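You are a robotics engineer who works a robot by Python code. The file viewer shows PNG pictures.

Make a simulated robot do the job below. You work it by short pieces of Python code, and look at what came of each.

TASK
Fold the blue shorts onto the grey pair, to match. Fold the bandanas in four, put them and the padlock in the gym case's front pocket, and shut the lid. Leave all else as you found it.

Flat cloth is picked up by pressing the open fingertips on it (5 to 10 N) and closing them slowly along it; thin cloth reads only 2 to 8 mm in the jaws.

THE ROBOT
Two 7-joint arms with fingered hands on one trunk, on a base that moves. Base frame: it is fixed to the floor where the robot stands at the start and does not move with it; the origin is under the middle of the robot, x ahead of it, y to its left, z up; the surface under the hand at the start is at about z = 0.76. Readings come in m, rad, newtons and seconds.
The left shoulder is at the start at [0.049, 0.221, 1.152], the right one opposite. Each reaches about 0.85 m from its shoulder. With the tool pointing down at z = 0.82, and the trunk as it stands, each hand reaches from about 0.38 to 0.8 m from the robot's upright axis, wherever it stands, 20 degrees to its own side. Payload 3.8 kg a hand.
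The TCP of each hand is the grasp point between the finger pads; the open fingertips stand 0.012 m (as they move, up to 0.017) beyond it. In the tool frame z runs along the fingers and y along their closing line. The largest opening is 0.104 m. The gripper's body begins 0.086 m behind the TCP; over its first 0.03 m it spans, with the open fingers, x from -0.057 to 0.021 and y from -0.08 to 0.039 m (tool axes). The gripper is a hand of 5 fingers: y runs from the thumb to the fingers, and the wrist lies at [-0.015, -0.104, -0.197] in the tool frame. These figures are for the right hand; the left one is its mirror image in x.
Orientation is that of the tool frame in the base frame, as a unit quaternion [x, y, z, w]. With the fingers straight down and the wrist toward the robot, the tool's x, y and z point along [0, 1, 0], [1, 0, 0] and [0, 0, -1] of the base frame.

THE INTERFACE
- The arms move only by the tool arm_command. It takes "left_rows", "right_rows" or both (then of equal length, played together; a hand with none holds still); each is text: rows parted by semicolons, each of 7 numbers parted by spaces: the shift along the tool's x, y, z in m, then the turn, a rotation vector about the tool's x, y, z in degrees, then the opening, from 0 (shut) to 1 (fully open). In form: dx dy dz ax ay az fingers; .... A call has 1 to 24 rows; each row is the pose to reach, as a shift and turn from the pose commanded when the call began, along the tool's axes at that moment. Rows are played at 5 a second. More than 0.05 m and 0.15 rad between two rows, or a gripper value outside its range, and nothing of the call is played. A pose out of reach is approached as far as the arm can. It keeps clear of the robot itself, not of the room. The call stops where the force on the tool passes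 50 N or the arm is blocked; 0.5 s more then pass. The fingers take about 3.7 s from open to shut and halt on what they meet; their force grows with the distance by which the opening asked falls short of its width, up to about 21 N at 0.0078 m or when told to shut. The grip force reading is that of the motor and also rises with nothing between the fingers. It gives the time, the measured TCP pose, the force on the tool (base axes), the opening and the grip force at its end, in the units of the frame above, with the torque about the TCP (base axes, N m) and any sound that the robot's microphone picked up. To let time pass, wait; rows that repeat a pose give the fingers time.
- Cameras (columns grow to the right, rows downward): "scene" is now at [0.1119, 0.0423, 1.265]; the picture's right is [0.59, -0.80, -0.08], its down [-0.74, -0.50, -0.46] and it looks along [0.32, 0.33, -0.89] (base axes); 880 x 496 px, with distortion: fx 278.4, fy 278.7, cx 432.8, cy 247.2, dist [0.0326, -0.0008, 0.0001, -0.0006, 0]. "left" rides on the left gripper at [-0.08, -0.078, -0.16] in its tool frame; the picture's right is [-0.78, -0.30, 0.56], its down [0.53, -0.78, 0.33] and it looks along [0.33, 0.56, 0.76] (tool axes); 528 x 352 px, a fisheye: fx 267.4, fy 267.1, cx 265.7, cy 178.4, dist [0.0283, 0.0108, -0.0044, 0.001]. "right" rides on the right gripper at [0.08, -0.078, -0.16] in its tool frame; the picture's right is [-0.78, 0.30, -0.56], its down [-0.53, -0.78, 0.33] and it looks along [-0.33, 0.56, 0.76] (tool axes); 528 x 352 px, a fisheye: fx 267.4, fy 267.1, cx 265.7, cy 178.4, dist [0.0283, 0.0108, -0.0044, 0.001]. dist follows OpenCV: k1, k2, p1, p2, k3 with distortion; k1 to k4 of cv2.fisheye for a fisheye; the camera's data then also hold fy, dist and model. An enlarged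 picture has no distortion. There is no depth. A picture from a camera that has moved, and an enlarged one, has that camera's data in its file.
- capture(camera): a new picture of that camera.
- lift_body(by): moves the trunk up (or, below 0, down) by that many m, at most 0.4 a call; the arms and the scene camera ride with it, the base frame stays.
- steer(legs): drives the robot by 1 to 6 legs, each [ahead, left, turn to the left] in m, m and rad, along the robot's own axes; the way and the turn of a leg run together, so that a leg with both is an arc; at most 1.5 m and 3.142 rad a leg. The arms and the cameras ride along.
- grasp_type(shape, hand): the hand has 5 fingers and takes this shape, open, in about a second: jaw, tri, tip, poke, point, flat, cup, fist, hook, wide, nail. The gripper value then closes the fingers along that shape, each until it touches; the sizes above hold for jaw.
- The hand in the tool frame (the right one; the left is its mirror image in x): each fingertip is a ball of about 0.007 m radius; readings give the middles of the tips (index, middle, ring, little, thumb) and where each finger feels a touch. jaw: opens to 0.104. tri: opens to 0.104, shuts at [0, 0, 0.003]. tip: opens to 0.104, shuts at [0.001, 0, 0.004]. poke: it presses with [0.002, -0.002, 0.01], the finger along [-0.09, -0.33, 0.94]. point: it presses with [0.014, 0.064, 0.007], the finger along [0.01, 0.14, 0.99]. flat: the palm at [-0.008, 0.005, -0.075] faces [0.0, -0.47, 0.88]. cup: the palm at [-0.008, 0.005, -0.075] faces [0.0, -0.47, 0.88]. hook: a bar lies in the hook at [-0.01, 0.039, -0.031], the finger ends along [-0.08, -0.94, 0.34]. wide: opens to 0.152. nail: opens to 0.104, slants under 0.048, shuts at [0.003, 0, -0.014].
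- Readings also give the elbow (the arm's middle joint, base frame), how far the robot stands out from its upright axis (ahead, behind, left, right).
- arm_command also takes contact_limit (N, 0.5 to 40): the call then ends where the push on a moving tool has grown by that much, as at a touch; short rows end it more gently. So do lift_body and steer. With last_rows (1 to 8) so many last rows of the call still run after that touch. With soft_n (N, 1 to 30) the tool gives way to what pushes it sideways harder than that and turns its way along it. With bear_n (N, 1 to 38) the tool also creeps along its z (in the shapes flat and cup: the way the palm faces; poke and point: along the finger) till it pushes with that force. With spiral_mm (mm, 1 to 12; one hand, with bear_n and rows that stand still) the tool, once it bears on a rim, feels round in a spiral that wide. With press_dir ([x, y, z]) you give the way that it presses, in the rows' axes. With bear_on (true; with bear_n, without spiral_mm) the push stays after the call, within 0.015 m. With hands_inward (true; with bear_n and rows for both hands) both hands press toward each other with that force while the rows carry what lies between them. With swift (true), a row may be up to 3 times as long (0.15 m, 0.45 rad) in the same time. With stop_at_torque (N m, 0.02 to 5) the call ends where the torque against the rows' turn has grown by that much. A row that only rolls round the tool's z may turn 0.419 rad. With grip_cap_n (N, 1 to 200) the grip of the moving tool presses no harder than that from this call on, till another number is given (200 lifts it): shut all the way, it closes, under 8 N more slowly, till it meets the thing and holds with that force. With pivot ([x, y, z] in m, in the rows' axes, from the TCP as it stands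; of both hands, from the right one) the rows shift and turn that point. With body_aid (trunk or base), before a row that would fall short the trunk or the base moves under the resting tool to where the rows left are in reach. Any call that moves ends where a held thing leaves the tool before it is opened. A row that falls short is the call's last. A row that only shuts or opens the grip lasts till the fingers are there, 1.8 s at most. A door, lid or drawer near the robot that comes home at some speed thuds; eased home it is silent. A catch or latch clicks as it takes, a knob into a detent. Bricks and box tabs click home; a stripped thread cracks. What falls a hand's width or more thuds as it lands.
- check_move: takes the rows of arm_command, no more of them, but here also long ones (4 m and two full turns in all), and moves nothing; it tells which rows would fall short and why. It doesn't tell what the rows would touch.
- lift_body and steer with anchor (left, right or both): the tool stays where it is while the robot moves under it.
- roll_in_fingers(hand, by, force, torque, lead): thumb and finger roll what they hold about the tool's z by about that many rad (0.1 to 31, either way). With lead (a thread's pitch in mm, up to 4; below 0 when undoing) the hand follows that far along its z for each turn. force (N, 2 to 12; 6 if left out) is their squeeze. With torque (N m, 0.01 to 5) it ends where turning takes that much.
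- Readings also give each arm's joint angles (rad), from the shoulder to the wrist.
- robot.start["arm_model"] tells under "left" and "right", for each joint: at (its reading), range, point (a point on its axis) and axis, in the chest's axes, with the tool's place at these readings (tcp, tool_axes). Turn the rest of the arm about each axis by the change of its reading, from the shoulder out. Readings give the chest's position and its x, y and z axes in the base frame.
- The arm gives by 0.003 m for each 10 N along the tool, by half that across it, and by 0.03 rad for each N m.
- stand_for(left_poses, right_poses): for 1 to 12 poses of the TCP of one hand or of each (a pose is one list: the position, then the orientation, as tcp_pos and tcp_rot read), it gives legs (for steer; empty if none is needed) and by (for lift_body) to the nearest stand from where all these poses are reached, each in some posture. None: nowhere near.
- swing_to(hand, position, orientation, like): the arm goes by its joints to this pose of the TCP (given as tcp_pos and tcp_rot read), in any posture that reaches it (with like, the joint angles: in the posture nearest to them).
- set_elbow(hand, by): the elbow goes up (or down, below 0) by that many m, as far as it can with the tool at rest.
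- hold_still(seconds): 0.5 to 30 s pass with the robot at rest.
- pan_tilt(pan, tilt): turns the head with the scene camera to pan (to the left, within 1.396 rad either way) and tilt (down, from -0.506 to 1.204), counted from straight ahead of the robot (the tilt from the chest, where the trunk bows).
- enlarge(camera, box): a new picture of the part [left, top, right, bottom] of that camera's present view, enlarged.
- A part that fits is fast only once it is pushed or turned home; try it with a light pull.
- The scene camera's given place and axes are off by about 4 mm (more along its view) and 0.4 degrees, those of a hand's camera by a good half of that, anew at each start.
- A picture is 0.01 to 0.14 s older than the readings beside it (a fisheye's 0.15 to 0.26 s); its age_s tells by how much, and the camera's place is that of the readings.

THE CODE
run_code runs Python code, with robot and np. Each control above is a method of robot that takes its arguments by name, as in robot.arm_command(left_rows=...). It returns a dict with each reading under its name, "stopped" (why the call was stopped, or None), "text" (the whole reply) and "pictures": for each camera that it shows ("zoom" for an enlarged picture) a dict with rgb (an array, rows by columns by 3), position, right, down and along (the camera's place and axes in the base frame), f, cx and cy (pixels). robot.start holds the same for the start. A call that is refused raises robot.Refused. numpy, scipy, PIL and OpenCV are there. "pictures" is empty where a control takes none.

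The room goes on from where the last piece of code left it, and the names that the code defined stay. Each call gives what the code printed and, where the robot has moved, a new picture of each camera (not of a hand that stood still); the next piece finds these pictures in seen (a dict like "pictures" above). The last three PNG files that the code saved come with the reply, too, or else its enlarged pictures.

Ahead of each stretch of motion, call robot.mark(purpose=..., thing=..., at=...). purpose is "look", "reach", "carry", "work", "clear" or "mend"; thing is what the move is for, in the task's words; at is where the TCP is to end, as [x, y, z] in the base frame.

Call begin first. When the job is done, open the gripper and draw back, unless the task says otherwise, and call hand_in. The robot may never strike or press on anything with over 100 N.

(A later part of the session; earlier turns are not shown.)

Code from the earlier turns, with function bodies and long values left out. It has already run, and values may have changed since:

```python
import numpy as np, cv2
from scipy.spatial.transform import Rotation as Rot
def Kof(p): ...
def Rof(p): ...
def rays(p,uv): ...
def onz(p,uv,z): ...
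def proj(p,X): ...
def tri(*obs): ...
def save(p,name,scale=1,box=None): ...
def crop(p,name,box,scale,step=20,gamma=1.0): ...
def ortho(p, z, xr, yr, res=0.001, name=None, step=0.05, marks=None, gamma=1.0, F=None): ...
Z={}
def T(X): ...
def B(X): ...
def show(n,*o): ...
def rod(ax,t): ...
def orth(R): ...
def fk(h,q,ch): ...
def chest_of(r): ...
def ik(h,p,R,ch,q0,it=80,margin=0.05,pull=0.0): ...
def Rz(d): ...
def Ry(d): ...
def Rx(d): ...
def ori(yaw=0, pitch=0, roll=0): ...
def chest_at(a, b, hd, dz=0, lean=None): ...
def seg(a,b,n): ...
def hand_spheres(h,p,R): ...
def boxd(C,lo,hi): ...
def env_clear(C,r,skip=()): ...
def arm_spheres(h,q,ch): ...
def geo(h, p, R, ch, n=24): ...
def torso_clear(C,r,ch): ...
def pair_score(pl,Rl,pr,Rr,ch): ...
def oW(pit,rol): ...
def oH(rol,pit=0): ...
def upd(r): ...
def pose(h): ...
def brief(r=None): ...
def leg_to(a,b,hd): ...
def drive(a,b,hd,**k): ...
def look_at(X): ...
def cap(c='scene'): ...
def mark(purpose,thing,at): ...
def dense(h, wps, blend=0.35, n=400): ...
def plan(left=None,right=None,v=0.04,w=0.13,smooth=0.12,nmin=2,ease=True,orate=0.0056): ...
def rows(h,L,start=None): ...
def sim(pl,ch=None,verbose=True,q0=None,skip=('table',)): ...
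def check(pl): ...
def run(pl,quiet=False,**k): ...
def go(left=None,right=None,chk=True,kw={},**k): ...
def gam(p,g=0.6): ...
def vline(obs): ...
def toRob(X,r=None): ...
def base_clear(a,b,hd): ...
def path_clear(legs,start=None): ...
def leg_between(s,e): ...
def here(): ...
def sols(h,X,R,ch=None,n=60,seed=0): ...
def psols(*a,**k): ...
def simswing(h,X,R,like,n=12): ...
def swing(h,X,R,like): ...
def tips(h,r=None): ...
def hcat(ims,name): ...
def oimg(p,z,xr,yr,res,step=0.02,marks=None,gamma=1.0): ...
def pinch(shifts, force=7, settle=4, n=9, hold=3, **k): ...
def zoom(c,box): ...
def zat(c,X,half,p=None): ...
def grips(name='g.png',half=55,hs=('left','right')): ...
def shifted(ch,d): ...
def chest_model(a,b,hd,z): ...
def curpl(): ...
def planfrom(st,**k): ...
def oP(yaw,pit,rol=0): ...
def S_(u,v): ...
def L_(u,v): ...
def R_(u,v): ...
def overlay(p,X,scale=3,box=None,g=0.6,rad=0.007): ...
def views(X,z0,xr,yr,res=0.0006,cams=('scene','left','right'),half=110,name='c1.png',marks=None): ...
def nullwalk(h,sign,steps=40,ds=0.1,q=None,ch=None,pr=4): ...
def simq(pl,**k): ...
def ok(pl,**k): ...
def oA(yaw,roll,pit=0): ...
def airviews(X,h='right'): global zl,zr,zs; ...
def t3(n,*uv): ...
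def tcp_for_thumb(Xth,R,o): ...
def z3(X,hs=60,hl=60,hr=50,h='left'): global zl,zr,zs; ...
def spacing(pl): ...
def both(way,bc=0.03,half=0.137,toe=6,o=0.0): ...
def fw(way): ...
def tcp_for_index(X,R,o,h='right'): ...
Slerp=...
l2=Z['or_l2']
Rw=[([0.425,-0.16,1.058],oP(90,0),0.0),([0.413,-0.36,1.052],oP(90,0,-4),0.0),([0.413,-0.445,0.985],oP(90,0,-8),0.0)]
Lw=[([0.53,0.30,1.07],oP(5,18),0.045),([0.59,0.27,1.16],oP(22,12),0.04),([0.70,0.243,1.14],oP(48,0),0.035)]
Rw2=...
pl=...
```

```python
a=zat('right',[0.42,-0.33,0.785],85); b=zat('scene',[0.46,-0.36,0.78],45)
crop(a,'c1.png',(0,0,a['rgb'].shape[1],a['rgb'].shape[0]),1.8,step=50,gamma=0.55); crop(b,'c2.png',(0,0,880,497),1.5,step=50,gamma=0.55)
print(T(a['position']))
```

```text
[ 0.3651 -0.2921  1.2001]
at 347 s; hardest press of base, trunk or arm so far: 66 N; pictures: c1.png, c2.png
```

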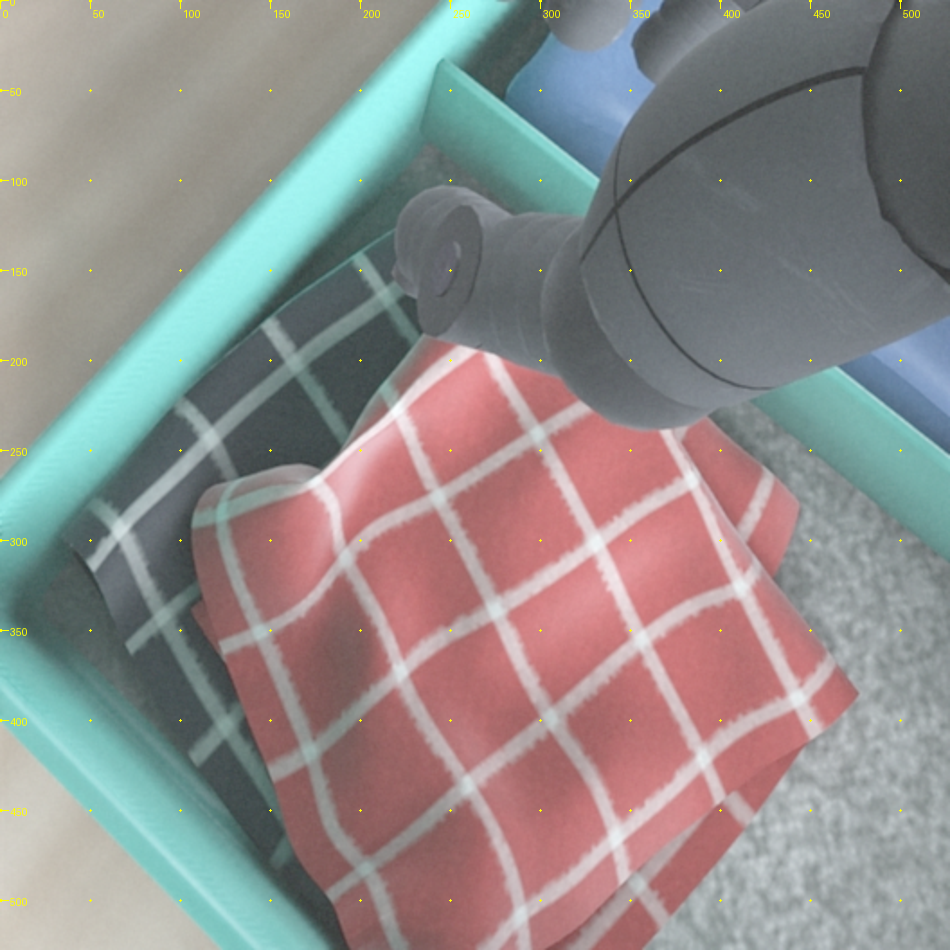

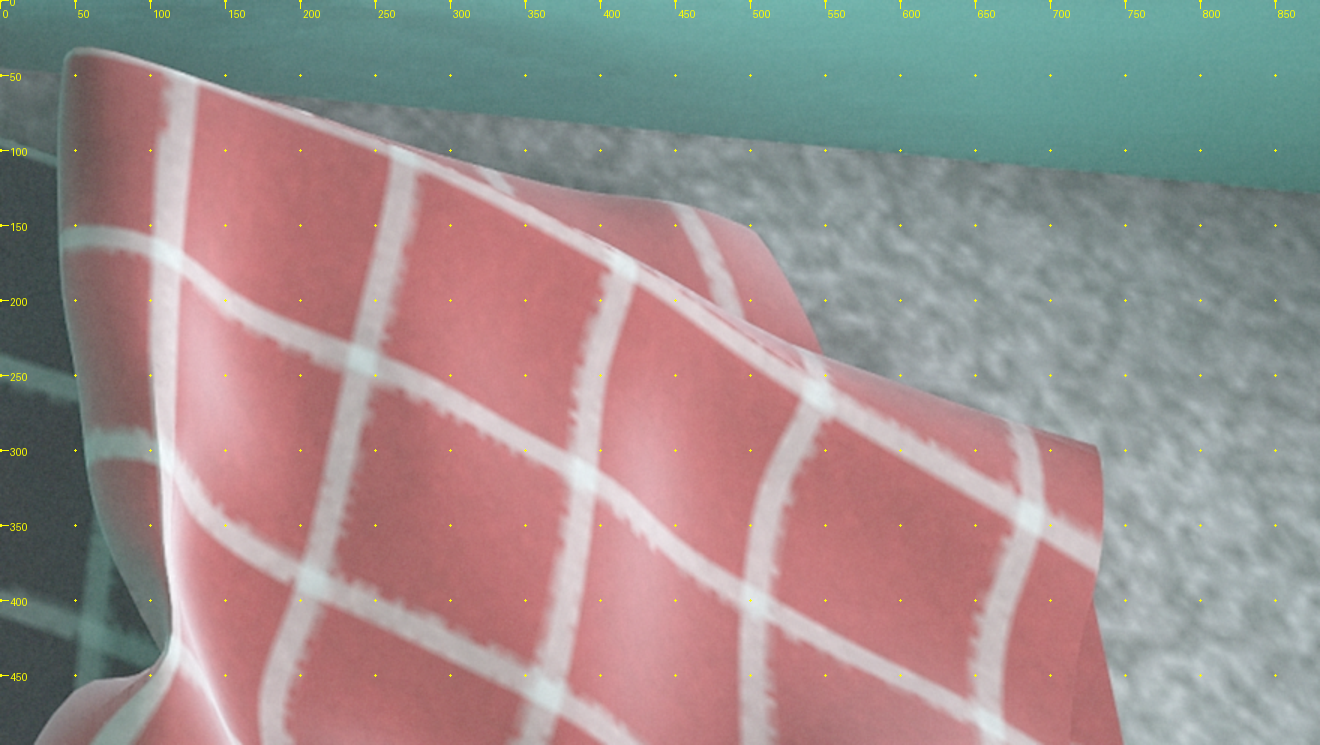

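```python
for n,u,v in [('upper far',(733,298),(477,385)),('lower far',(500,153),(443,282)),('x(5,dent)',(116,432),(176,268)),('x91',(685,342),(443,387)),('x61',(268,105),(325,225)),('x62',(240,238),(299,241)),('x52',(112,170),(270,195))]:
    X,e=tri((b,u),(a,v)); print(n,T(X).round(4),e)
r=cap('right'); s=zat('scene',[0.42,-0.36,0.80],110)
hcat([oimg(r,0.785,(0.29,0.54),(-0.48,-0.20),0.0005,step=0.02,gamma=0.55),oimg(s,0.785,(0.29,0.54),(-0.48,-0.20),0.0005,step=0.02,gamma=0.55)],'c1.png')
```

```text
upper far [ 0.476  -0.4515  0.7369] [0.0039, 0.0039]
lower far [ 0.5142 -0.4116  0.7242] [0.0034, 0.0034]
x(5,dent) [ 0.4087 -0.2754  0.7839] [0.0026, 0.0026]
x91 [ 0.462  -0.4338  0.7406] [0.0041, 0.0041]
x61 [ 0.4749 -0.3225  0.8031] [0.0064, 0.0064]
x62 [ 0.4651 -0.3213  0.7643] [0.0024, 0.0024]
x52 [ 0.4733 -0.2916  0.7729] [0.0035, 0.0035]
at 347 s; hardest press of base, trunk or arm so far: 66 N; pictures: c1.png
```

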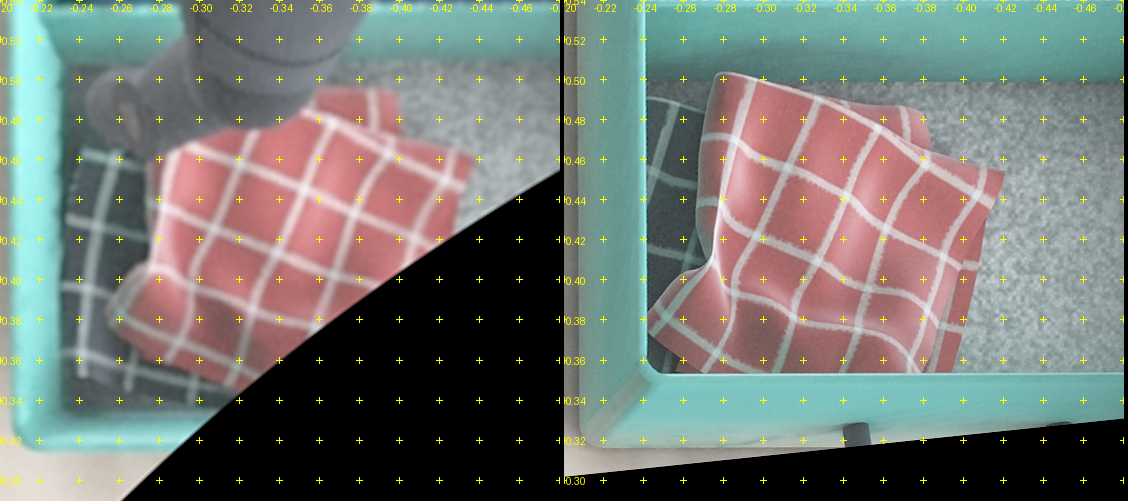

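```python
o=0.03
Ra=oP(-107,0,10); Rb=oP(-92,0,10)
Xa=tcp_for_index([0.453,-0.432,0.775],Ra,o); Xb=tcp_for_index([0.483,-0.410,0.775],Rb,o); print(Xa,Xb)
w=[([0.44,-0.34,0.98],oP(-40,0,12),o),(Xa+[0,0,0.12],Ra,o),(Xa+[0,0,0.03],Ra,o)]
sim(plan(right=w)); sim(plan(right=w+[(Xa,Ra,o),(Xb,Rb,o)]))
sim(plan(right=w+[(Xa,Ra,o),(Xb,Rb,o),(Xb+[-0.01,0,0.14],Rb,o),([0.46,-0.27,1.02],oA(-10,20),o),([0.47,-0.10,1.02],oA(10,50),o)]))
# the same with a closed hand, wrist toward the robot
Rc=oP(0,10); w=[([0.43,-0.40,0.95],oP(0,5),0.01),([0.445,-0.428,0.80],Rc,0.0),([0.445,-0.428,0.776],Rc,0.0),([0.474,-0.408,0.776],Rc,0.0)]
sim(plan(right=w))
```

```text
[ 0.4537 -0.4102  0.7829] [ 0.4778 -0.3888  0.7828]
22 rows {'right env': (0.032, 'div', 20.0), 'right err': (-0.0001, 0.0), 'right torso': (0.159, 21.0), 'arms': (0.326, 0.0)} {'right': array([ 0.86,  0.89, -1.33,  1.46,  0.88, -1.6 ,  2.5 ])}
25 rows {'right env': (-0.002, 'div', 24.0), 'right err': (-0.0001, 0.0), 'right torso': (0.15, 22.0), 'arms': (0.326, 0.0)} {'right': array([ 0.86,  0.81, -1.4 ,  1.4 ,  0.76, -1.45,  2.35])}
44 rows {'right env': (0.006, 'div', 22.0), 'right err': (-0.0001, 0.0), 'right torso': (0.152, 21.0), 'arms': (0.326, 0.0)} {'right': array([ 1.01,  1.07, -1.39,  2.03,  1.19, -0.36,  1.09])}
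12 rows {'right env': (-0.012, 'div', 11.0), 'right err': (-0.0001, 0.0), 'right torso': (0.189, 11.0), 'arms': (0.326, 0.0)} {'right': array([ 0.7 ,  1.19, -1.53,  1.64, -0.25, -0.46,  1.78])}
at 347 s; hardest press of base, trunk or arm so far: 66 N; pictures: none, as the robot has not moved
```

```python
Ra=oP(-107,4,10); Rb=oP(-92,4,10)
Xa=tcp_for_index([0.451,-0.432,0.775],Ra,o)
w=[([0.44,-0.34,0.98],oP(-40,0,12),o),(Xa+[-0.008,0,0.12],Ra,o),(Xa+[0,0,0.03],Ra,o)]
pl=plan(right=w,w=0.145)
if ok(pl):
    mark('mend','red bandana',Xa); run(pl)
    tr=tips('right'); p=zat('right',[0.43,-0.40,0.78],150); s=zat('scene',[0.42,-0.36,0.80],110); print(tr,T(p['position']))
    hcat([oimg(p,0.775,(0.31,0.53),(-0.48,-0.26),0.0004,step=0.02,gamma=0.55,marks=[tuple(t[:2]) for t in tr[[0,1,2,4]]]),gam(p,0.55)],'c1.png')
```

```text
20 rows {'right env': (0.036, 'div', 19.0), 'right err': (-0.0001, 0.0), 'right torso': (0.164, 19.0), 'arms': (0.326, 0.0)} {'right': array([ 0.84,  0.93, -1.33,  1.54,  0.85, -1.56,  2.57])}
check: every row is in reach
t 351.9 stopped: None
  left T [0.6995 0.242  1.1407] z [ 0.    0.01 -1.  ] y [0.67 0.74 0.01] F [-0.2  0.6  0. ] open 0.0357 grip 0.1 elbow [0.32 0.26 1.23] q [ 1.3   0.42 -0.77  1.03  0.34 -1.67  1.04]
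  right T [ 0.4513 -0.4089  0.812 ] z [ 0.07  0.18 -0.98] y [-0.29 -0.94 -0.19] F [ 0.1 -0.1  0. ] open 0.0285 grip 0.1 elbow [ 0.2  -0.5   1.17] q [ 0.89  0.94 -1.4   1.54  0.89 -1.54  2.58]
  robot T [ 0.034 -0.063] hd -0.4 chest z 1.2906 lean 1.5
  > right joints allow a turn about the tool's z of: [0.873, -6.283]
  > hardest press of base, trunk or arm so far: 66 N
  > stops so far: 2
[[ 0.4509 -0.4307  0.8033]
 [ 0.4341 -0.4264  0.8039]
 [ 0.419  -0.4217  0.8071]
 [ 0.4037 -0.4225  0.8179]
 [ 0.4585 -0.3868  0.813 ]] [ 0.5395 -0.3882  0.9851]
at 352 s; hardest press of base, trunk or arm so far: 66 N; pictures: scene, right, c1.png
```

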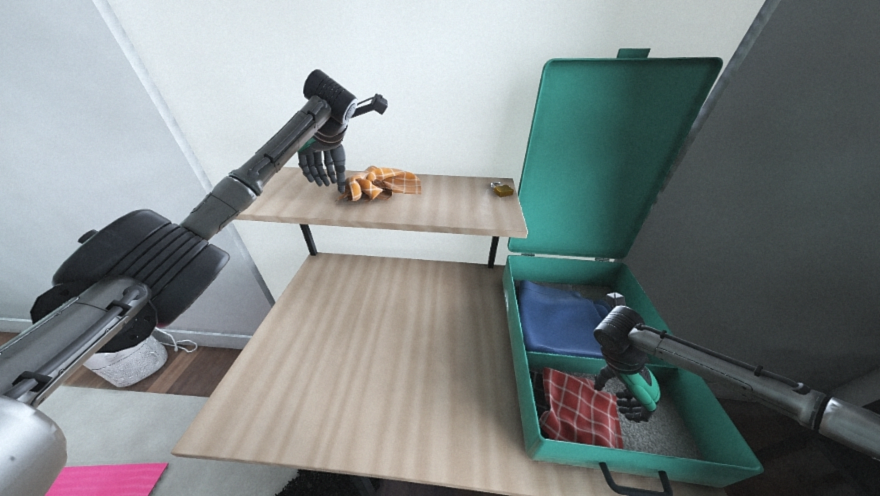

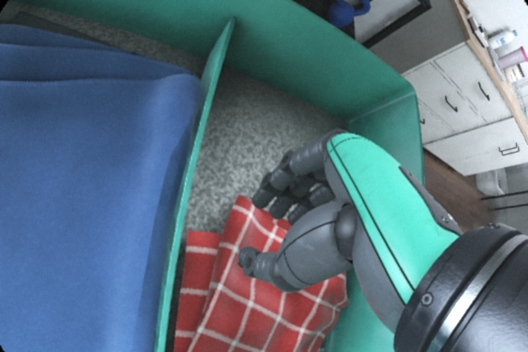

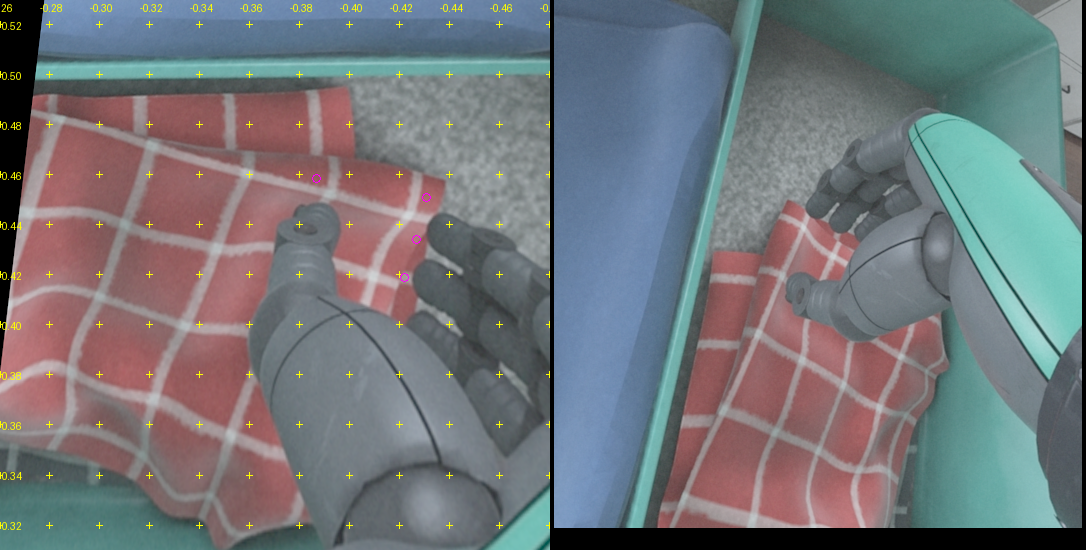

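```python
Xa=tcp_for_index([0.449,-0.425,0.774],Ra,o); Xb=tcp_for_index([0.479,-0.408,0.774],Rb,o)
pl=plan(right=[(Xa+[0,0,0.012],Ra,o),(Xa,Ra,o)],v=0.012)
mark('mend','red bandana',Xb); run(pl,contact_limit=2.5)
pr,Rr_=pose('right'); n=8; sl=Slerp([0,1],Rot.from_matrix([Rr_,Rb])); d=B(Xb-Xa)
pl={'right':[(pr,Rr_,o)]*5+[(pr+d*(i+1)/n,sl((i+1)/n).as_matrix(),o) for i in range(n)]}
run(pl,bear_n=3)
pr=T(pose('right')[0])
pl=plan(right=[(pr+[-0.002,0,0.025],Rb,o),(pr+[-0.015,-0.01,0.06],Rb,o)],v=0.025); run(pl,quiet=True)
p=zat('right',[0.43,-0.38,0.78],150); s=zat('scene',[0.42,-0.36,0.80],110)
hcat([oimg(p,0.775,(0.31,0.53),(-0.48,-0.24),0.0004,step=0.02,gamma=0.55),gam(s,0.55)],'c1.png')
```

```text
t 353.9 stopped: stopped in row 4 (right hand): the force on the tool changed by as much as was asked; the commanded pose now lies on the row's line, as far along as the tool got
  left T [0.6997 0.2419 1.1405] z [ 0.    0.01 -1.  ] y [0.67 0.74 0.01] F [0.1 0.6 0.3] open 0.0357 grip 0.0 elbow [0.32 0.26 1.23] q [ 1.3   0.42 -0.77  1.03  0.34 -1.67  1.04]
  right T [ 0.4505 -0.4033  0.7866] z [ 0.07  0.17 -0.98] y [-0.29 -0.94 -0.19] F [ 0.2 -0.4  0.9] open 0.029 grip 0.1 elbow [ 0.21 -0.49  1.15] q [ 0.86  0.89 -1.41  1.47  0.86 -1.5   2.6 ]
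  robot T [ 0.034 -0.063] hd -0.4 chest z 1.2905 lean 1.5
  > right joints allow a turn about the tool's z of: [0.873, -6.283]
  > hardest press of base, trunk or arm so far: 66 N
  > stops so far: 2
  > stopped in row 4 (right hand): the force on the tool changed by as much as was asked; the commanded pose now lies on the row's line, as far along as the tool got
t 357.0 stopped: None
  left T [0.6995 0.242  1.1407] z [ 0.    0.01 -1.  ] y [0.67 0.74 0.01] F [ 0.2 -0.1  0.4] open 0.0357 grip 0.0 elbow [0.32 0.26 1.23] q [ 1.3   0.42 -0.77  1.03  0.34 -1.67  1.04]
  right T [ 0.4738 -0.3862  0.7868] z [ 0.07  0.18 -0.98] y [-0.04 -0.98 -0.18] F [-0.4 -0.5  1.5] open 0.0301 grip 0.2 elbow [ 0.21 -0.48  1.15] q [ 0.88  0.87 -1.44  1.5   0.74 -1.42  2.45]
  robot T [ 0.034 -0.063] hd -0.4 chest z 1.2906 lean 1.5
  > right joints allow a turn about the tool's z of: [1.222, -6.283]
  > hardest press of base, trunk or arm so far: 66 N
  > stops so far: 2
at 358 s; hardest press of base, trunk or arm so far: 66 N; pictures: scene, right, c1.png
```

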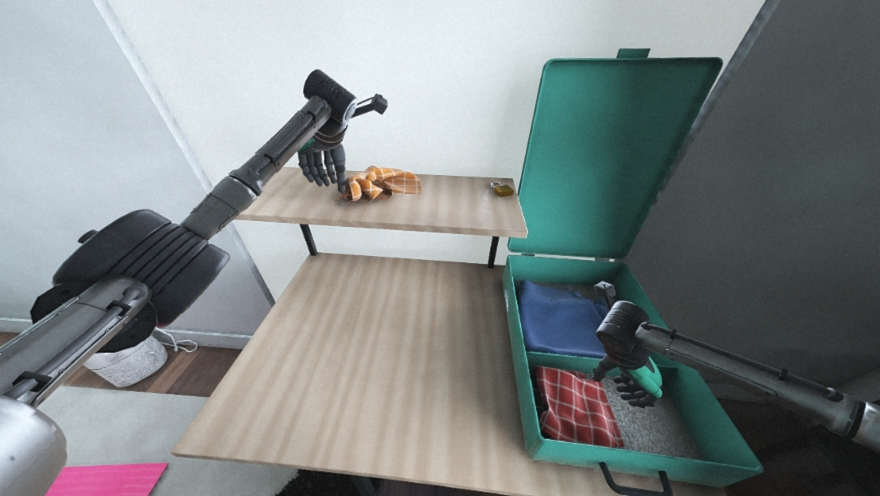

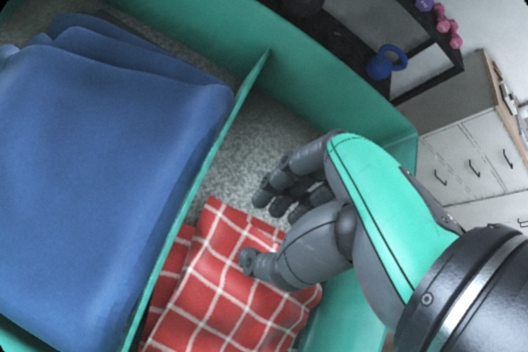

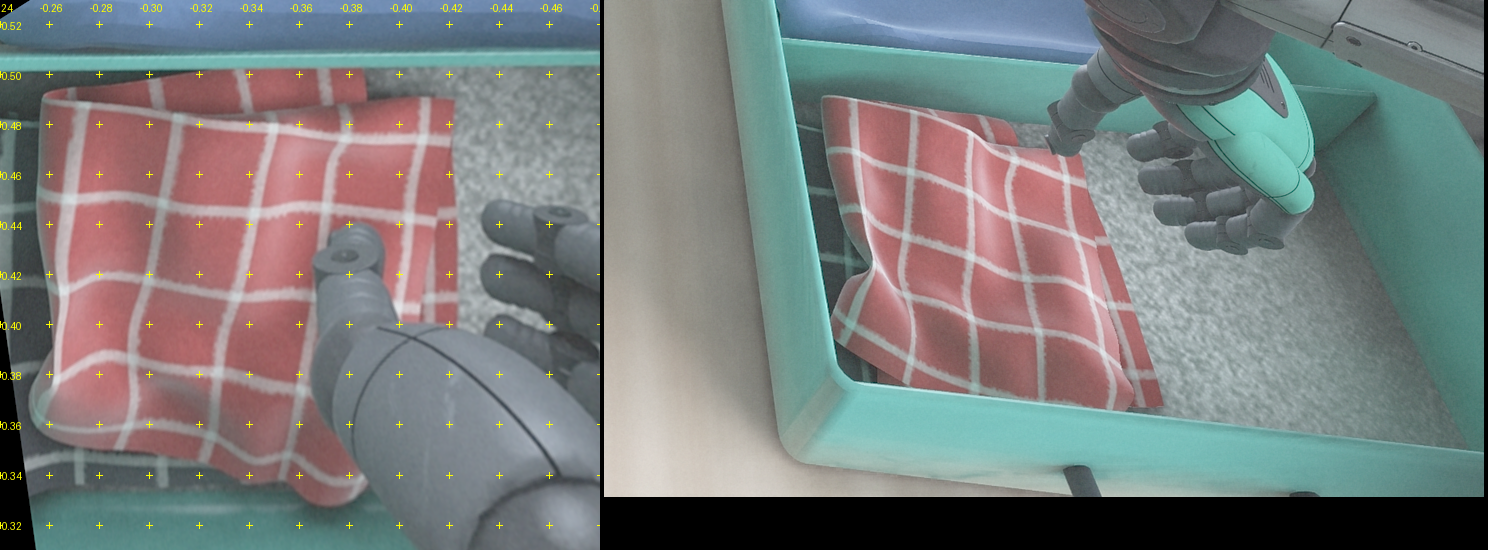

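```python
l3=Z['or_l3']; s=Z['or_s3']
for n,a_,b_,c_ in [('tip',(98,387),(119,480),(216,240)),('near1',(118,367),(152,470),(221,275))]:
    X,e=tri((s,a_),(l3,c_)); X2,e2=tri((l2,b_),(l3,c_)); print(n,T(X).round(4),e,T(X2).round(4),e2)
print('tip on shelf',T(onz(l3,(216,240),1.094)),'far',T(onz(l3,(250,208),1.094)),'near1',T(onz(l3,(221,275),1.104)),'near',T(onz(l3,(290,283),1.109)))
print('lobe edge',[T(onz(l3,u,z)).round(3).tolist() for u,z in (((243,170),1.115),((262,110),1.115),((272,250),1.125),((380,370),1.125),((300,295),1.135))])
print(tips('left'))
```

```text
tip [0.6983 0.2506 1.0957] [0.0003, 0.0003] [0.6979 0.2531 1.0917] [0.0003, 0.0003]
near1 [0.6927 0.24   1.1063] [0.0005, 0.0005] [0.6915 0.2436 1.1   ] [0.0009, 0.0009]
tip on shelf [0.6982 0.2519 1.094 ] far [0.7074 0.2469 1.094 ] near1 [0.6925 0.2419 1.104 ] near [0.6969 0.2244 1.109 ]
lobe edge [[0.714, 0.239, 1.115], [0.726, 0.24, 1.115], [0.702, 0.222, 1.125], [0.691, 0.196, 1.125], [0.697, 0.209, 1.135]]
[[0.7202 0.2564 1.1374]
 [0.7088 0.2679 1.1367]
 [0.6955 0.2782 1.1408]
 [0.6869 0.2919 1.1526]
 [0.6829 0.2233 1.1384]]
at 358 s; hardest press of base, trunk or arm so far: 66 N; pictures: none, as the robot has not moved
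```

```python
pr=T(pose('right')[0])
Rw=[(pr+[0,0.01,0.09],oP(-80,4,10),0.032),([0.46,-0.27,1.02],oA(-20,20),0.032),([0.47,-0.16,1.03],oA(5,45),0.032)]
Lw=[([0.7015,0.2385,1.125],oP(48,0),0.035),([0.7015,0.2385,1.107],oP(48,0),0.035)]
pl=plan(left=Lw,right=Rw,w=0.14)
if ok(pl):
    mark('reach','orange bandana',[0.7015,0.2385,1.105]); run(pl)
    a=zat('left',[0.70,0.24,1.10],50); b=zat('scene',[0.70,0.24,1.10],25)
    hcat([gam(a,0.8),gam(b,0.8)],'c1.png')
```

```text
Traceback (most recent call last):
  File "code156", line 4, in <module>
    pl=plan(left=Lw,right=Rw,w=0.14)
AssertionError
at 358 s; hardest press of base, trunk or arm so far: 66 N; pictures: none, as the robot has not moved
```

```python
Lw=[([0.7005,0.240,1.132],oP(48,0),0.035),([0.7015,0.2385,1.118],oP(48,0),0.035),([0.7015,0.2385,1.107],oP(48,0),0.035)]
pl=plan(left=Lw,right=Rw,w=0.14)
if ok(pl):
    mark('reach','orange bandana',[0.7015,0.2385,1.105]); run(pl)
    a=zat('left',[0.70,0.24,1.10],50); b=zat('scene',[0.70,0.24,1.10],25)
    hcat([gam(a,0.8),gam(b,0.8)],'c1.png')
```

```text
17 rows {'left env': (0.02, 'shelf', 15.0), 'left err': (-0.0, 0.0), 'left torso': (0.113, 4.0), 'right env': (0.042, 'div', 0.0), 'right err': (-0.0002, 16.0), 'right torso': (0.173, 0.0), 'arms': (0.326, 0.0)} {'left': array([ 1.25,  0.42, -0.78,  1.02,  0.33, -1.62,  1.08]), 'right': array([ 1.07,  1.25, -1.41,  2.12,  1.16, -0.4 ,  1.14])}
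check: every row is in reach
t 362.0 stopped: None
  left T [0.7013 0.2383 1.107 ] z [ 0. -0. -1.] y [0.67 0.74 0.  ] F [0.1 0.1 0.2] open 0.0357 grip 0.1 elbow [0.32 0.26 1.21] q [ 1.24  0.42 -0.77  1.03  0.33 -1.63  1.08]
  right T [ 0.4688 -0.1597  1.0302] z [-0.06  0.7  -0.71] y [1.   0.09 0.  ] F [-0.7 -0.2 -1.9] open 0.0288 grip 0.1 elbow [ 0.16 -0.55  1.23] q [ 1.09  1.25 -1.43  2.12  1.17 -0.39  1.13]
  robot T [ 0.034 -0.063] hd -0.4 chest z 1.2902 lean 1.5
  > left joints allow a turn about the tool's z of: [1.745, -0.524]
  > right joints allow a turn about the tool's z of: [2.443, 0.0]
  > hardest press of base, trunk or arm so far: 66 N
  > stops so far: 2
at 362 s; hardest press of base, trunk or arm so far: 66 N; pictures: scene, right, left, c1.png
```

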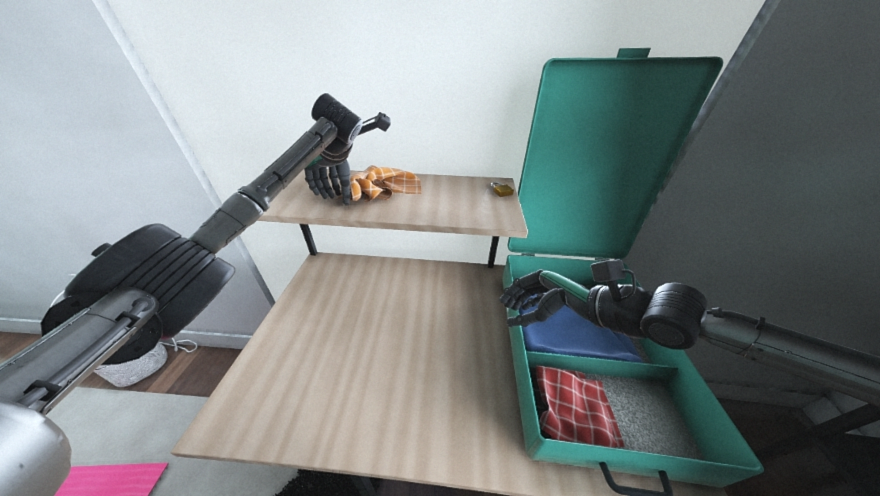

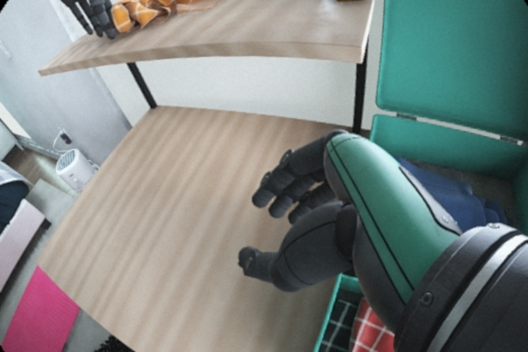

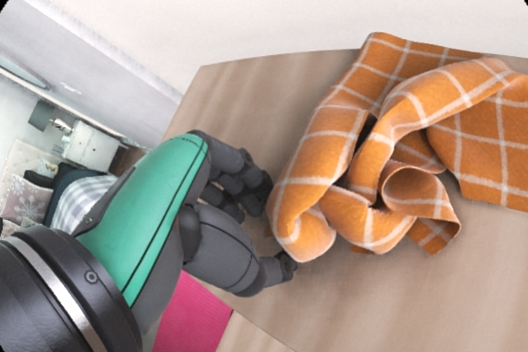

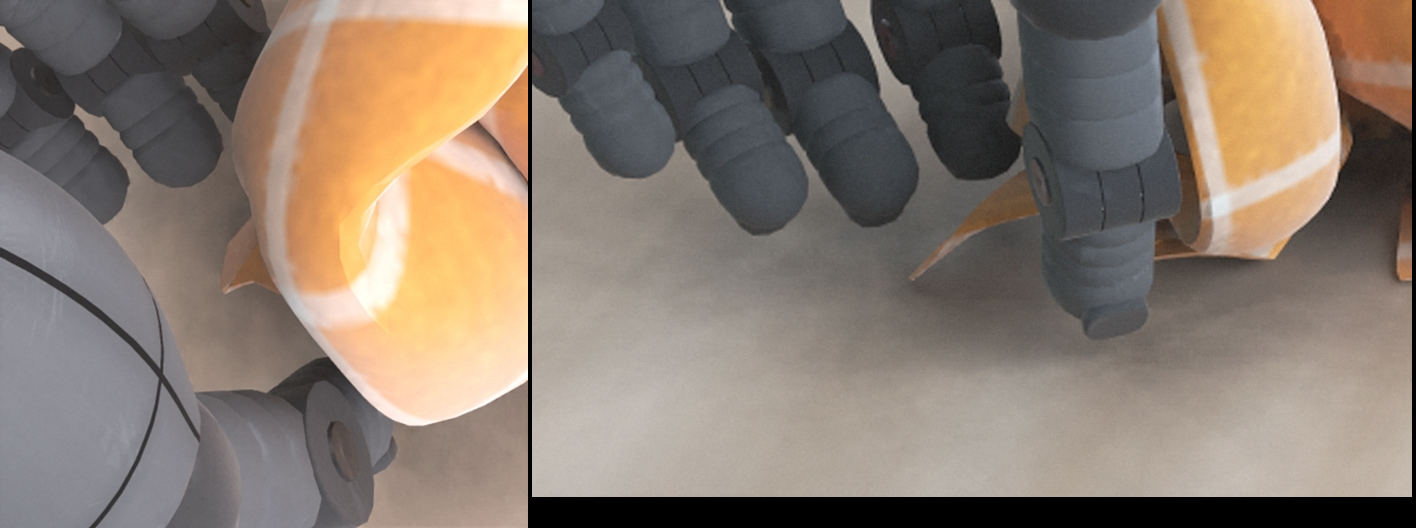

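```python
mark('reach','orange bandana',[0.704,0.241,1.103])
pinch({'left':[0.002,0.002,0]},force=3,settle=4,n=8,hold=2)
p,R=pose('left'); print(((B(tips('left'))-p)@R).round(4).tolist())
a=zat('left',[0.70,0.24,1.10],50); b=zat('scene',[0.70,0.24,1.10],25)
hcat([gam(a,0.8),gam(b,0.8)],'c1.png')
```

```text
t 366.9 stopped: None
  left T [0.7034 0.2397 1.102 ] z [ 0.01 -0.   -1.  ] y [0.67 0.74 0.  ] F [-0.8  1.2  4.8] open 0.0041 grip 20.9 elbow [0.32 0.26 1.21] q [ 1.24  0.41 -0.77  1.01  0.32 -1.61  1.08]
  right T [ 0.4685 -0.1604  1.0302] z [-0.06  0.7  -0.71] y [1.   0.09 0.  ] F [-0.7 -0.1 -2. ] open 0.0288 grip 0.0 elbow [ 0.16 -0.55  1.24] q [ 1.09  1.25 -1.43  2.12  1.17 -0.4   1.14]
  robot T [ 0.034 -0.063] hd -0.4 chest z 1.2901 lean 1.4
  > left_touch: [[-0.0084, 0.011, 0.0118], -, -, -, -]
  > left joints allow a turn about the tool's z of: [1.745, -0.524]
  > hardest press of base, trunk or arm so far: 66 N
  > stops so far: 2
[[-0.0045, 0.0109, 0.0037], [0.0106, 0.0057, 0.0022], [0.0274, 0.0034, 0.0001], [0.0429, 0.0069, -0.012], [-0.0002, -0.0004, -0.0004]]
at 367 s; hardest press of base, trunk or arm so far: 66 N; pictures: scene, left, c1.png
```

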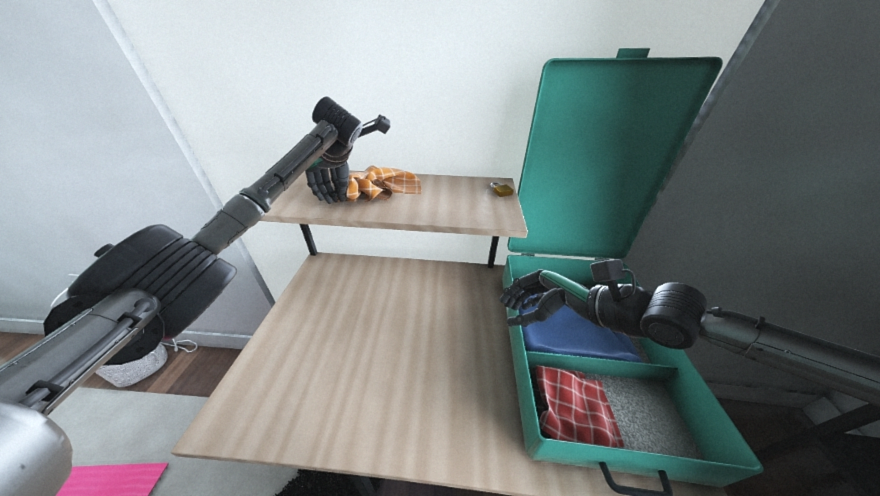

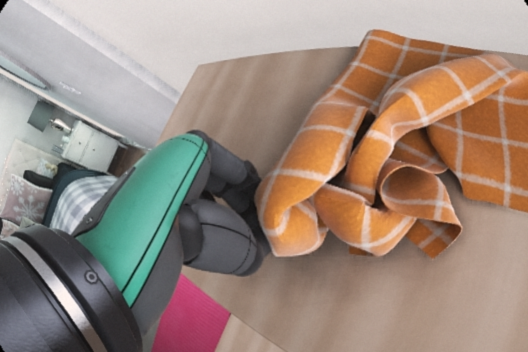

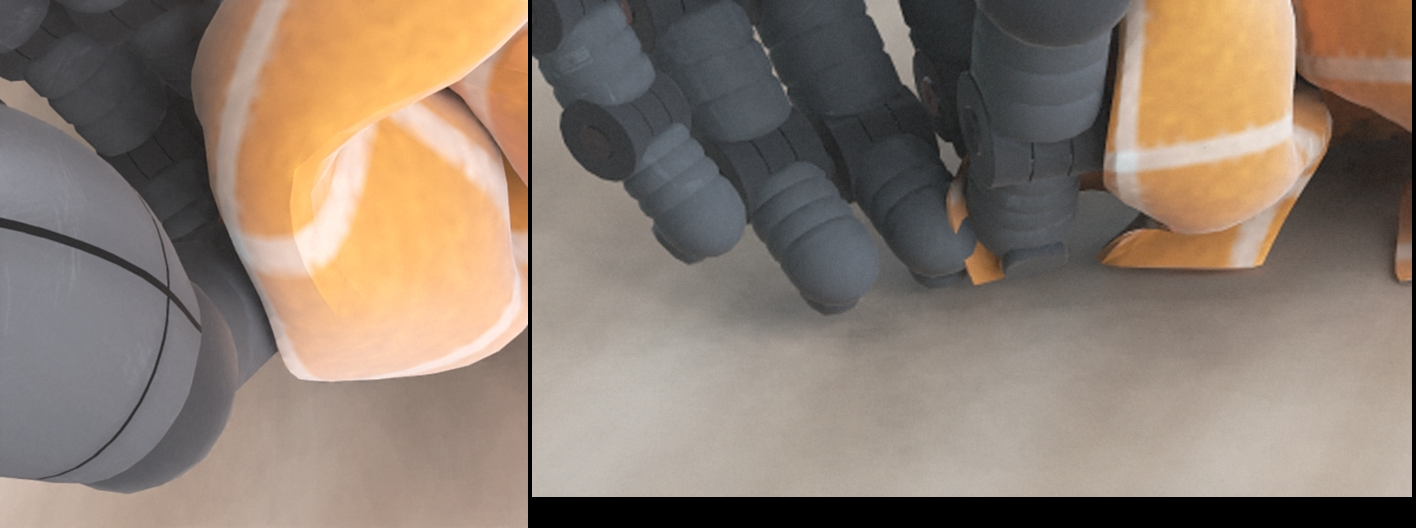

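```python
pL=T(pose('left')[0])
Lw=[(pL+[-0.003,0.003,0.035],oP(48,0),0.0),([0.675,0.225,1.23],oP(35,8),0.0),([0.60,0.165,1.275],oP(15,15),0.0),([0.50,0.085,1.225],oP(0,10),0.0)]
pl=plan(left=Lw,v=0.028)
if ok(pl):
    mark('carry','orange bandana',[0.50,0.085,1.225]); run(pl)
    X=np.array([0.50,0.05,1.02])
    a=zat('scene',X,190); b=cap('right'); c=cap('left')
    hcat([gam(a,0.85)[:,180:700],gam(zat('right',X,170),0.8),gam(zat('left',[0.49,0.06,1.12],110),0.85)],'c1.png')
```

```text
16 rows {'left env': (0.018, 'shelf', 0.0), 'left err': (-0.0002, 1.0), 'left torso': (0.112, 0.0), 'arms': (0.224, 15.0)} {'left': array([ 1.06,  0.68, -0.62,  2.19,  0.71, -1.87,  0.87])}
check: every row is in reach
t 370.7 stopped: None
  left T [0.5005 0.0855 1.2239] z [ 0.17 -0.   -0.99] y [0.99 0.   0.17] F [ 0.8  0.7 -0.1] open 0.003 grip 20.9 elbow [0.27 0.33 1.19] q [ 1.06  0.69 -0.62  2.19  0.72 -1.87  0.88]
  right T [ 0.469  -0.1599  1.0306] z [-0.06  0.7  -0.71] y [1.   0.09 0.  ] F [-0.8 -0.1 -2. ] open 0.0288 grip 0.0 elbow [ 0.16 -0.55  1.24] q [ 1.09  1.25 -1.43  2.12  1.17 -0.4   1.14]
  robot T [ 0.034 -0.063] hd -0.4 chest z 1.2895 lean 1.5
  > left joints allow a turn about the tool's z of: [3.84, -2.269]
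  > hardest press of base, trunk or arm so far: 66 N
  > stops so far: 2
at 372 s; hardest press of base, trunk or arm so far: 66 N; pictures: scene, left, c1.png
```

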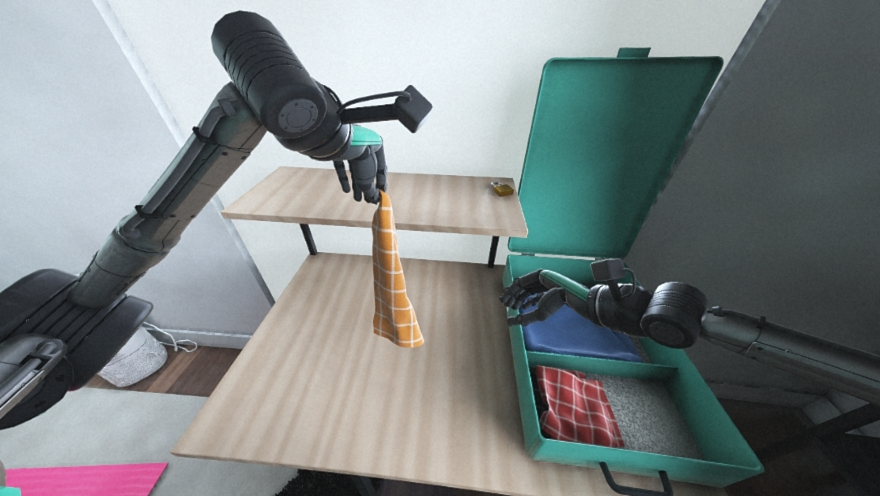

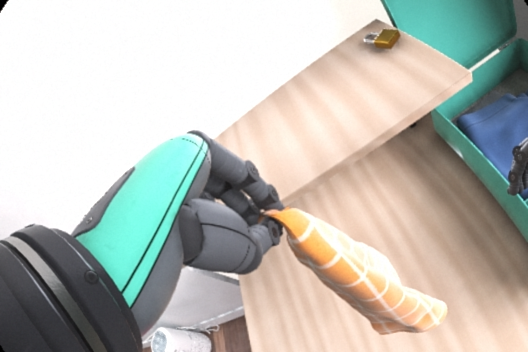

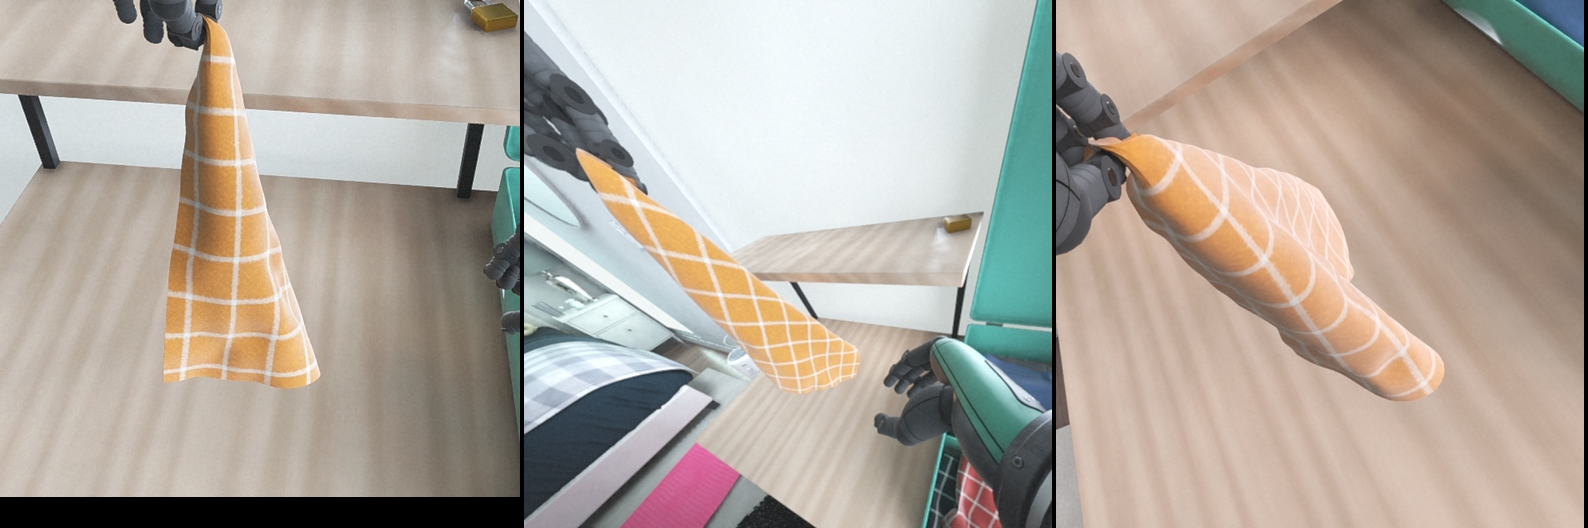

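```python
X=np.array([0.48,0.07,0.97])
zs=zat('scene',X,85); zl=zat('left',X,85); zr=zat('right',X,85)
hcat([gam(zs,0.9)[:,180:720],gam(zl,0.9),gam(zr,0.9)],'c1.png')
G=T(pose('left')[0])
hcat([gam(zat('scene',G-[0,0,0.02],40),0.9)[:,180:720],gam(zat('left',G,50),0.9),gam(zat('right',G,40),0.9)],'c2.png')
for p in (zs,zl,zr): print(T(p['position']).round(3))
```

```text
[ 0.131 -0.05   1.434]
[0.397 0.005 1.367]
[ 0.396 -0.223  1.201]
at 377 s; hardest press of base, trunk or arm so far: 66 N; pictures: c1.png, c2.png
```

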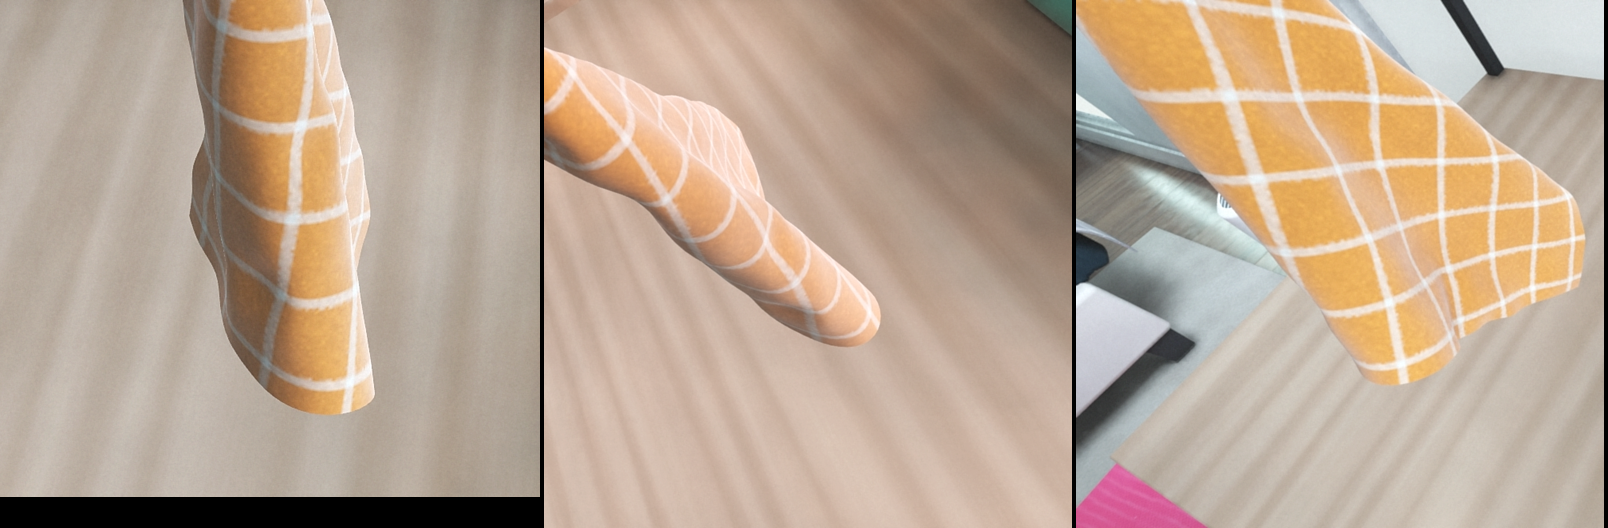

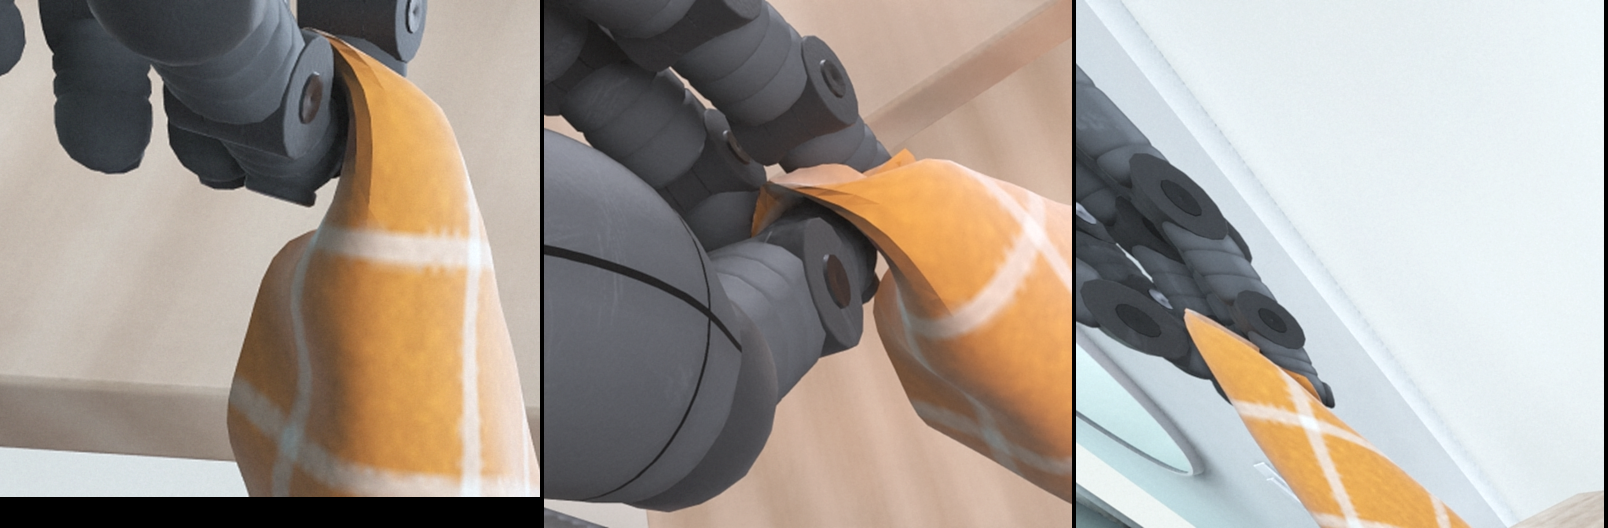

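```python
X=np.array([0.48,0.07,0.99])
zs=zat('scene',X,95); zl=zat('left',X,85); zr=zat('right',X,95)
crop(zs,'c1.png',(200,0,700,497),1.6,step=50,gamma=0.9); crop(zl,'c2.png',(0,0,528,528),1.4,step=50,gamma=0.9); crop(zr,'c3.png',(0,0,528,528),1.4,step=50,gamma=0.9)
for P_ in ([0.48,0.09,1.22],[0.46,0.06,1.21]):
  for yaw in (-90,-120,-150,60,90):
    print(P_,yaw,end=' '); sim(plan(left=[((np.array(P_)+[0.5,0.085,1.225])/2,oP(yaw/2,10),0.0),(P_,oP(yaw,10),0.0)]))
```

```text
[0.48, 0.09, 1.22] -90 15 rows {'left env': (0.176, 'shelf', 0.0), 'left err': (-0.0, 0.0), 'left torso': (0.143, 0.0), 'arms': (0.224, 0.0)} {'left': array([ 1.08,  0.71, -0.48,  1.81,  1.61, -1.74, -0.7 ])}
[0.48, 0.09, 1.22] -120 19 rows {'left env': (0.176, 'shelf', 0.0), 'left err': (-0.0, 0.0), 'left torso': (0.135, 16.0), 'arms': (0.224, 0.0)} {'left': array([ 1.24,  0.61, -0.63,  1.58,  1.77, -1.96, -1.15])}
[0.48, 0.09, 1.22] -150 23 rows {'left env': (0.175, 'shelf', 4.0), 'left err': (-0.0001, 22.0), 'left torso': (0.134, 16.0), 'arms': (0.224, 0.0)} {'left': array([ 1.66,  0.65, -1.25,  1.4 ,  2.1 , -1.96, -1.69])}
[0.48, 0.09, 1.22] 60 11 rows {'left env': (0.177, 'shelf', 0.0), 'left err': (-0.0001, 3.0), 'left torso': (0.134, 9.0), 'arms': (0.21, 4.0)} {'left': array([ 2.08,  0.66, -1.73,  2.01,  1.34, -1.96,  2.3 ])}
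[0.48, 0.09, 1.22] 90 15 rows {'left env': (0.177, 'shelf', 0.0), 'left err': (-0.0001, 3.0), 'left torso': (0.108, 14.0), 'arms': (0.21, 4.0)} {'left': array([ 2.24,  0.48, -1.94,  1.78,  1.7 , -1.96,  2.73])}
[0.46, 0.06, 1.21] -90 15 rows {'left env': (0.176, 'shelf', 0.0), 'left err': (-0.0, 0.0), 'left torso': (0.143, 0.0), 'arms': (0.222, 14.0)} {'left': array([ 1.05,  0.69, -0.51,  1.91,  1.59, -1.7 , -0.61])}
[0.46, 0.06, 1.21] -120 19 rows {'left env': (0.176, 'shelf', 0.0), 'left err': (-0.0, 0.0), 'left torso': (0.13, 18.0), 'arms': (0.214, 18.0)} {'left': array([ 1.17,  0.56, -0.6 ,  1.68,  1.73, -1.94, -1.06])}
[0.46, 0.06, 1.21] -150 23 rows {'left env': (0.176, 'shelf', 0.0), 'left err': (-0.0, 0.0), 'left torso': (0.131, 17.0), 'arms': (0.209, 22.0)} {'left': array([ 1.54,  0.61, -1.1 ,  1.5 ,  2.03, -1.96, -1.56])}
[0.46, 0.06, 1.21] 60 11 rows {'left env': (0.177, 'shelf', 0.0), 'left err': (-0.0001, 3.0), 'left torso': (0.123, 9.0), 'arms': (0.191, 6.0)} {'left': array([ 2.1 ,  0.57, -1.75,  2.04,  1.41, -1.96,  2.41])}
[0.46, 0.06, 1.21] 90 15 rows {'left env': (0.177, 'shelf', 0.0), 'left err': (-0.0001, 3.0), 'left torso': (0.099, 14.0), 'arms': (0.181, 13.0)} {'left': array([ 2.23,  0.42, -1.92,  1.81,  1.76, -1.96,  2.83])}
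at 379 s; hardest press of base, trunk or arm so far: 66 N; pictures: c1.png, c2.png, c3.png
```

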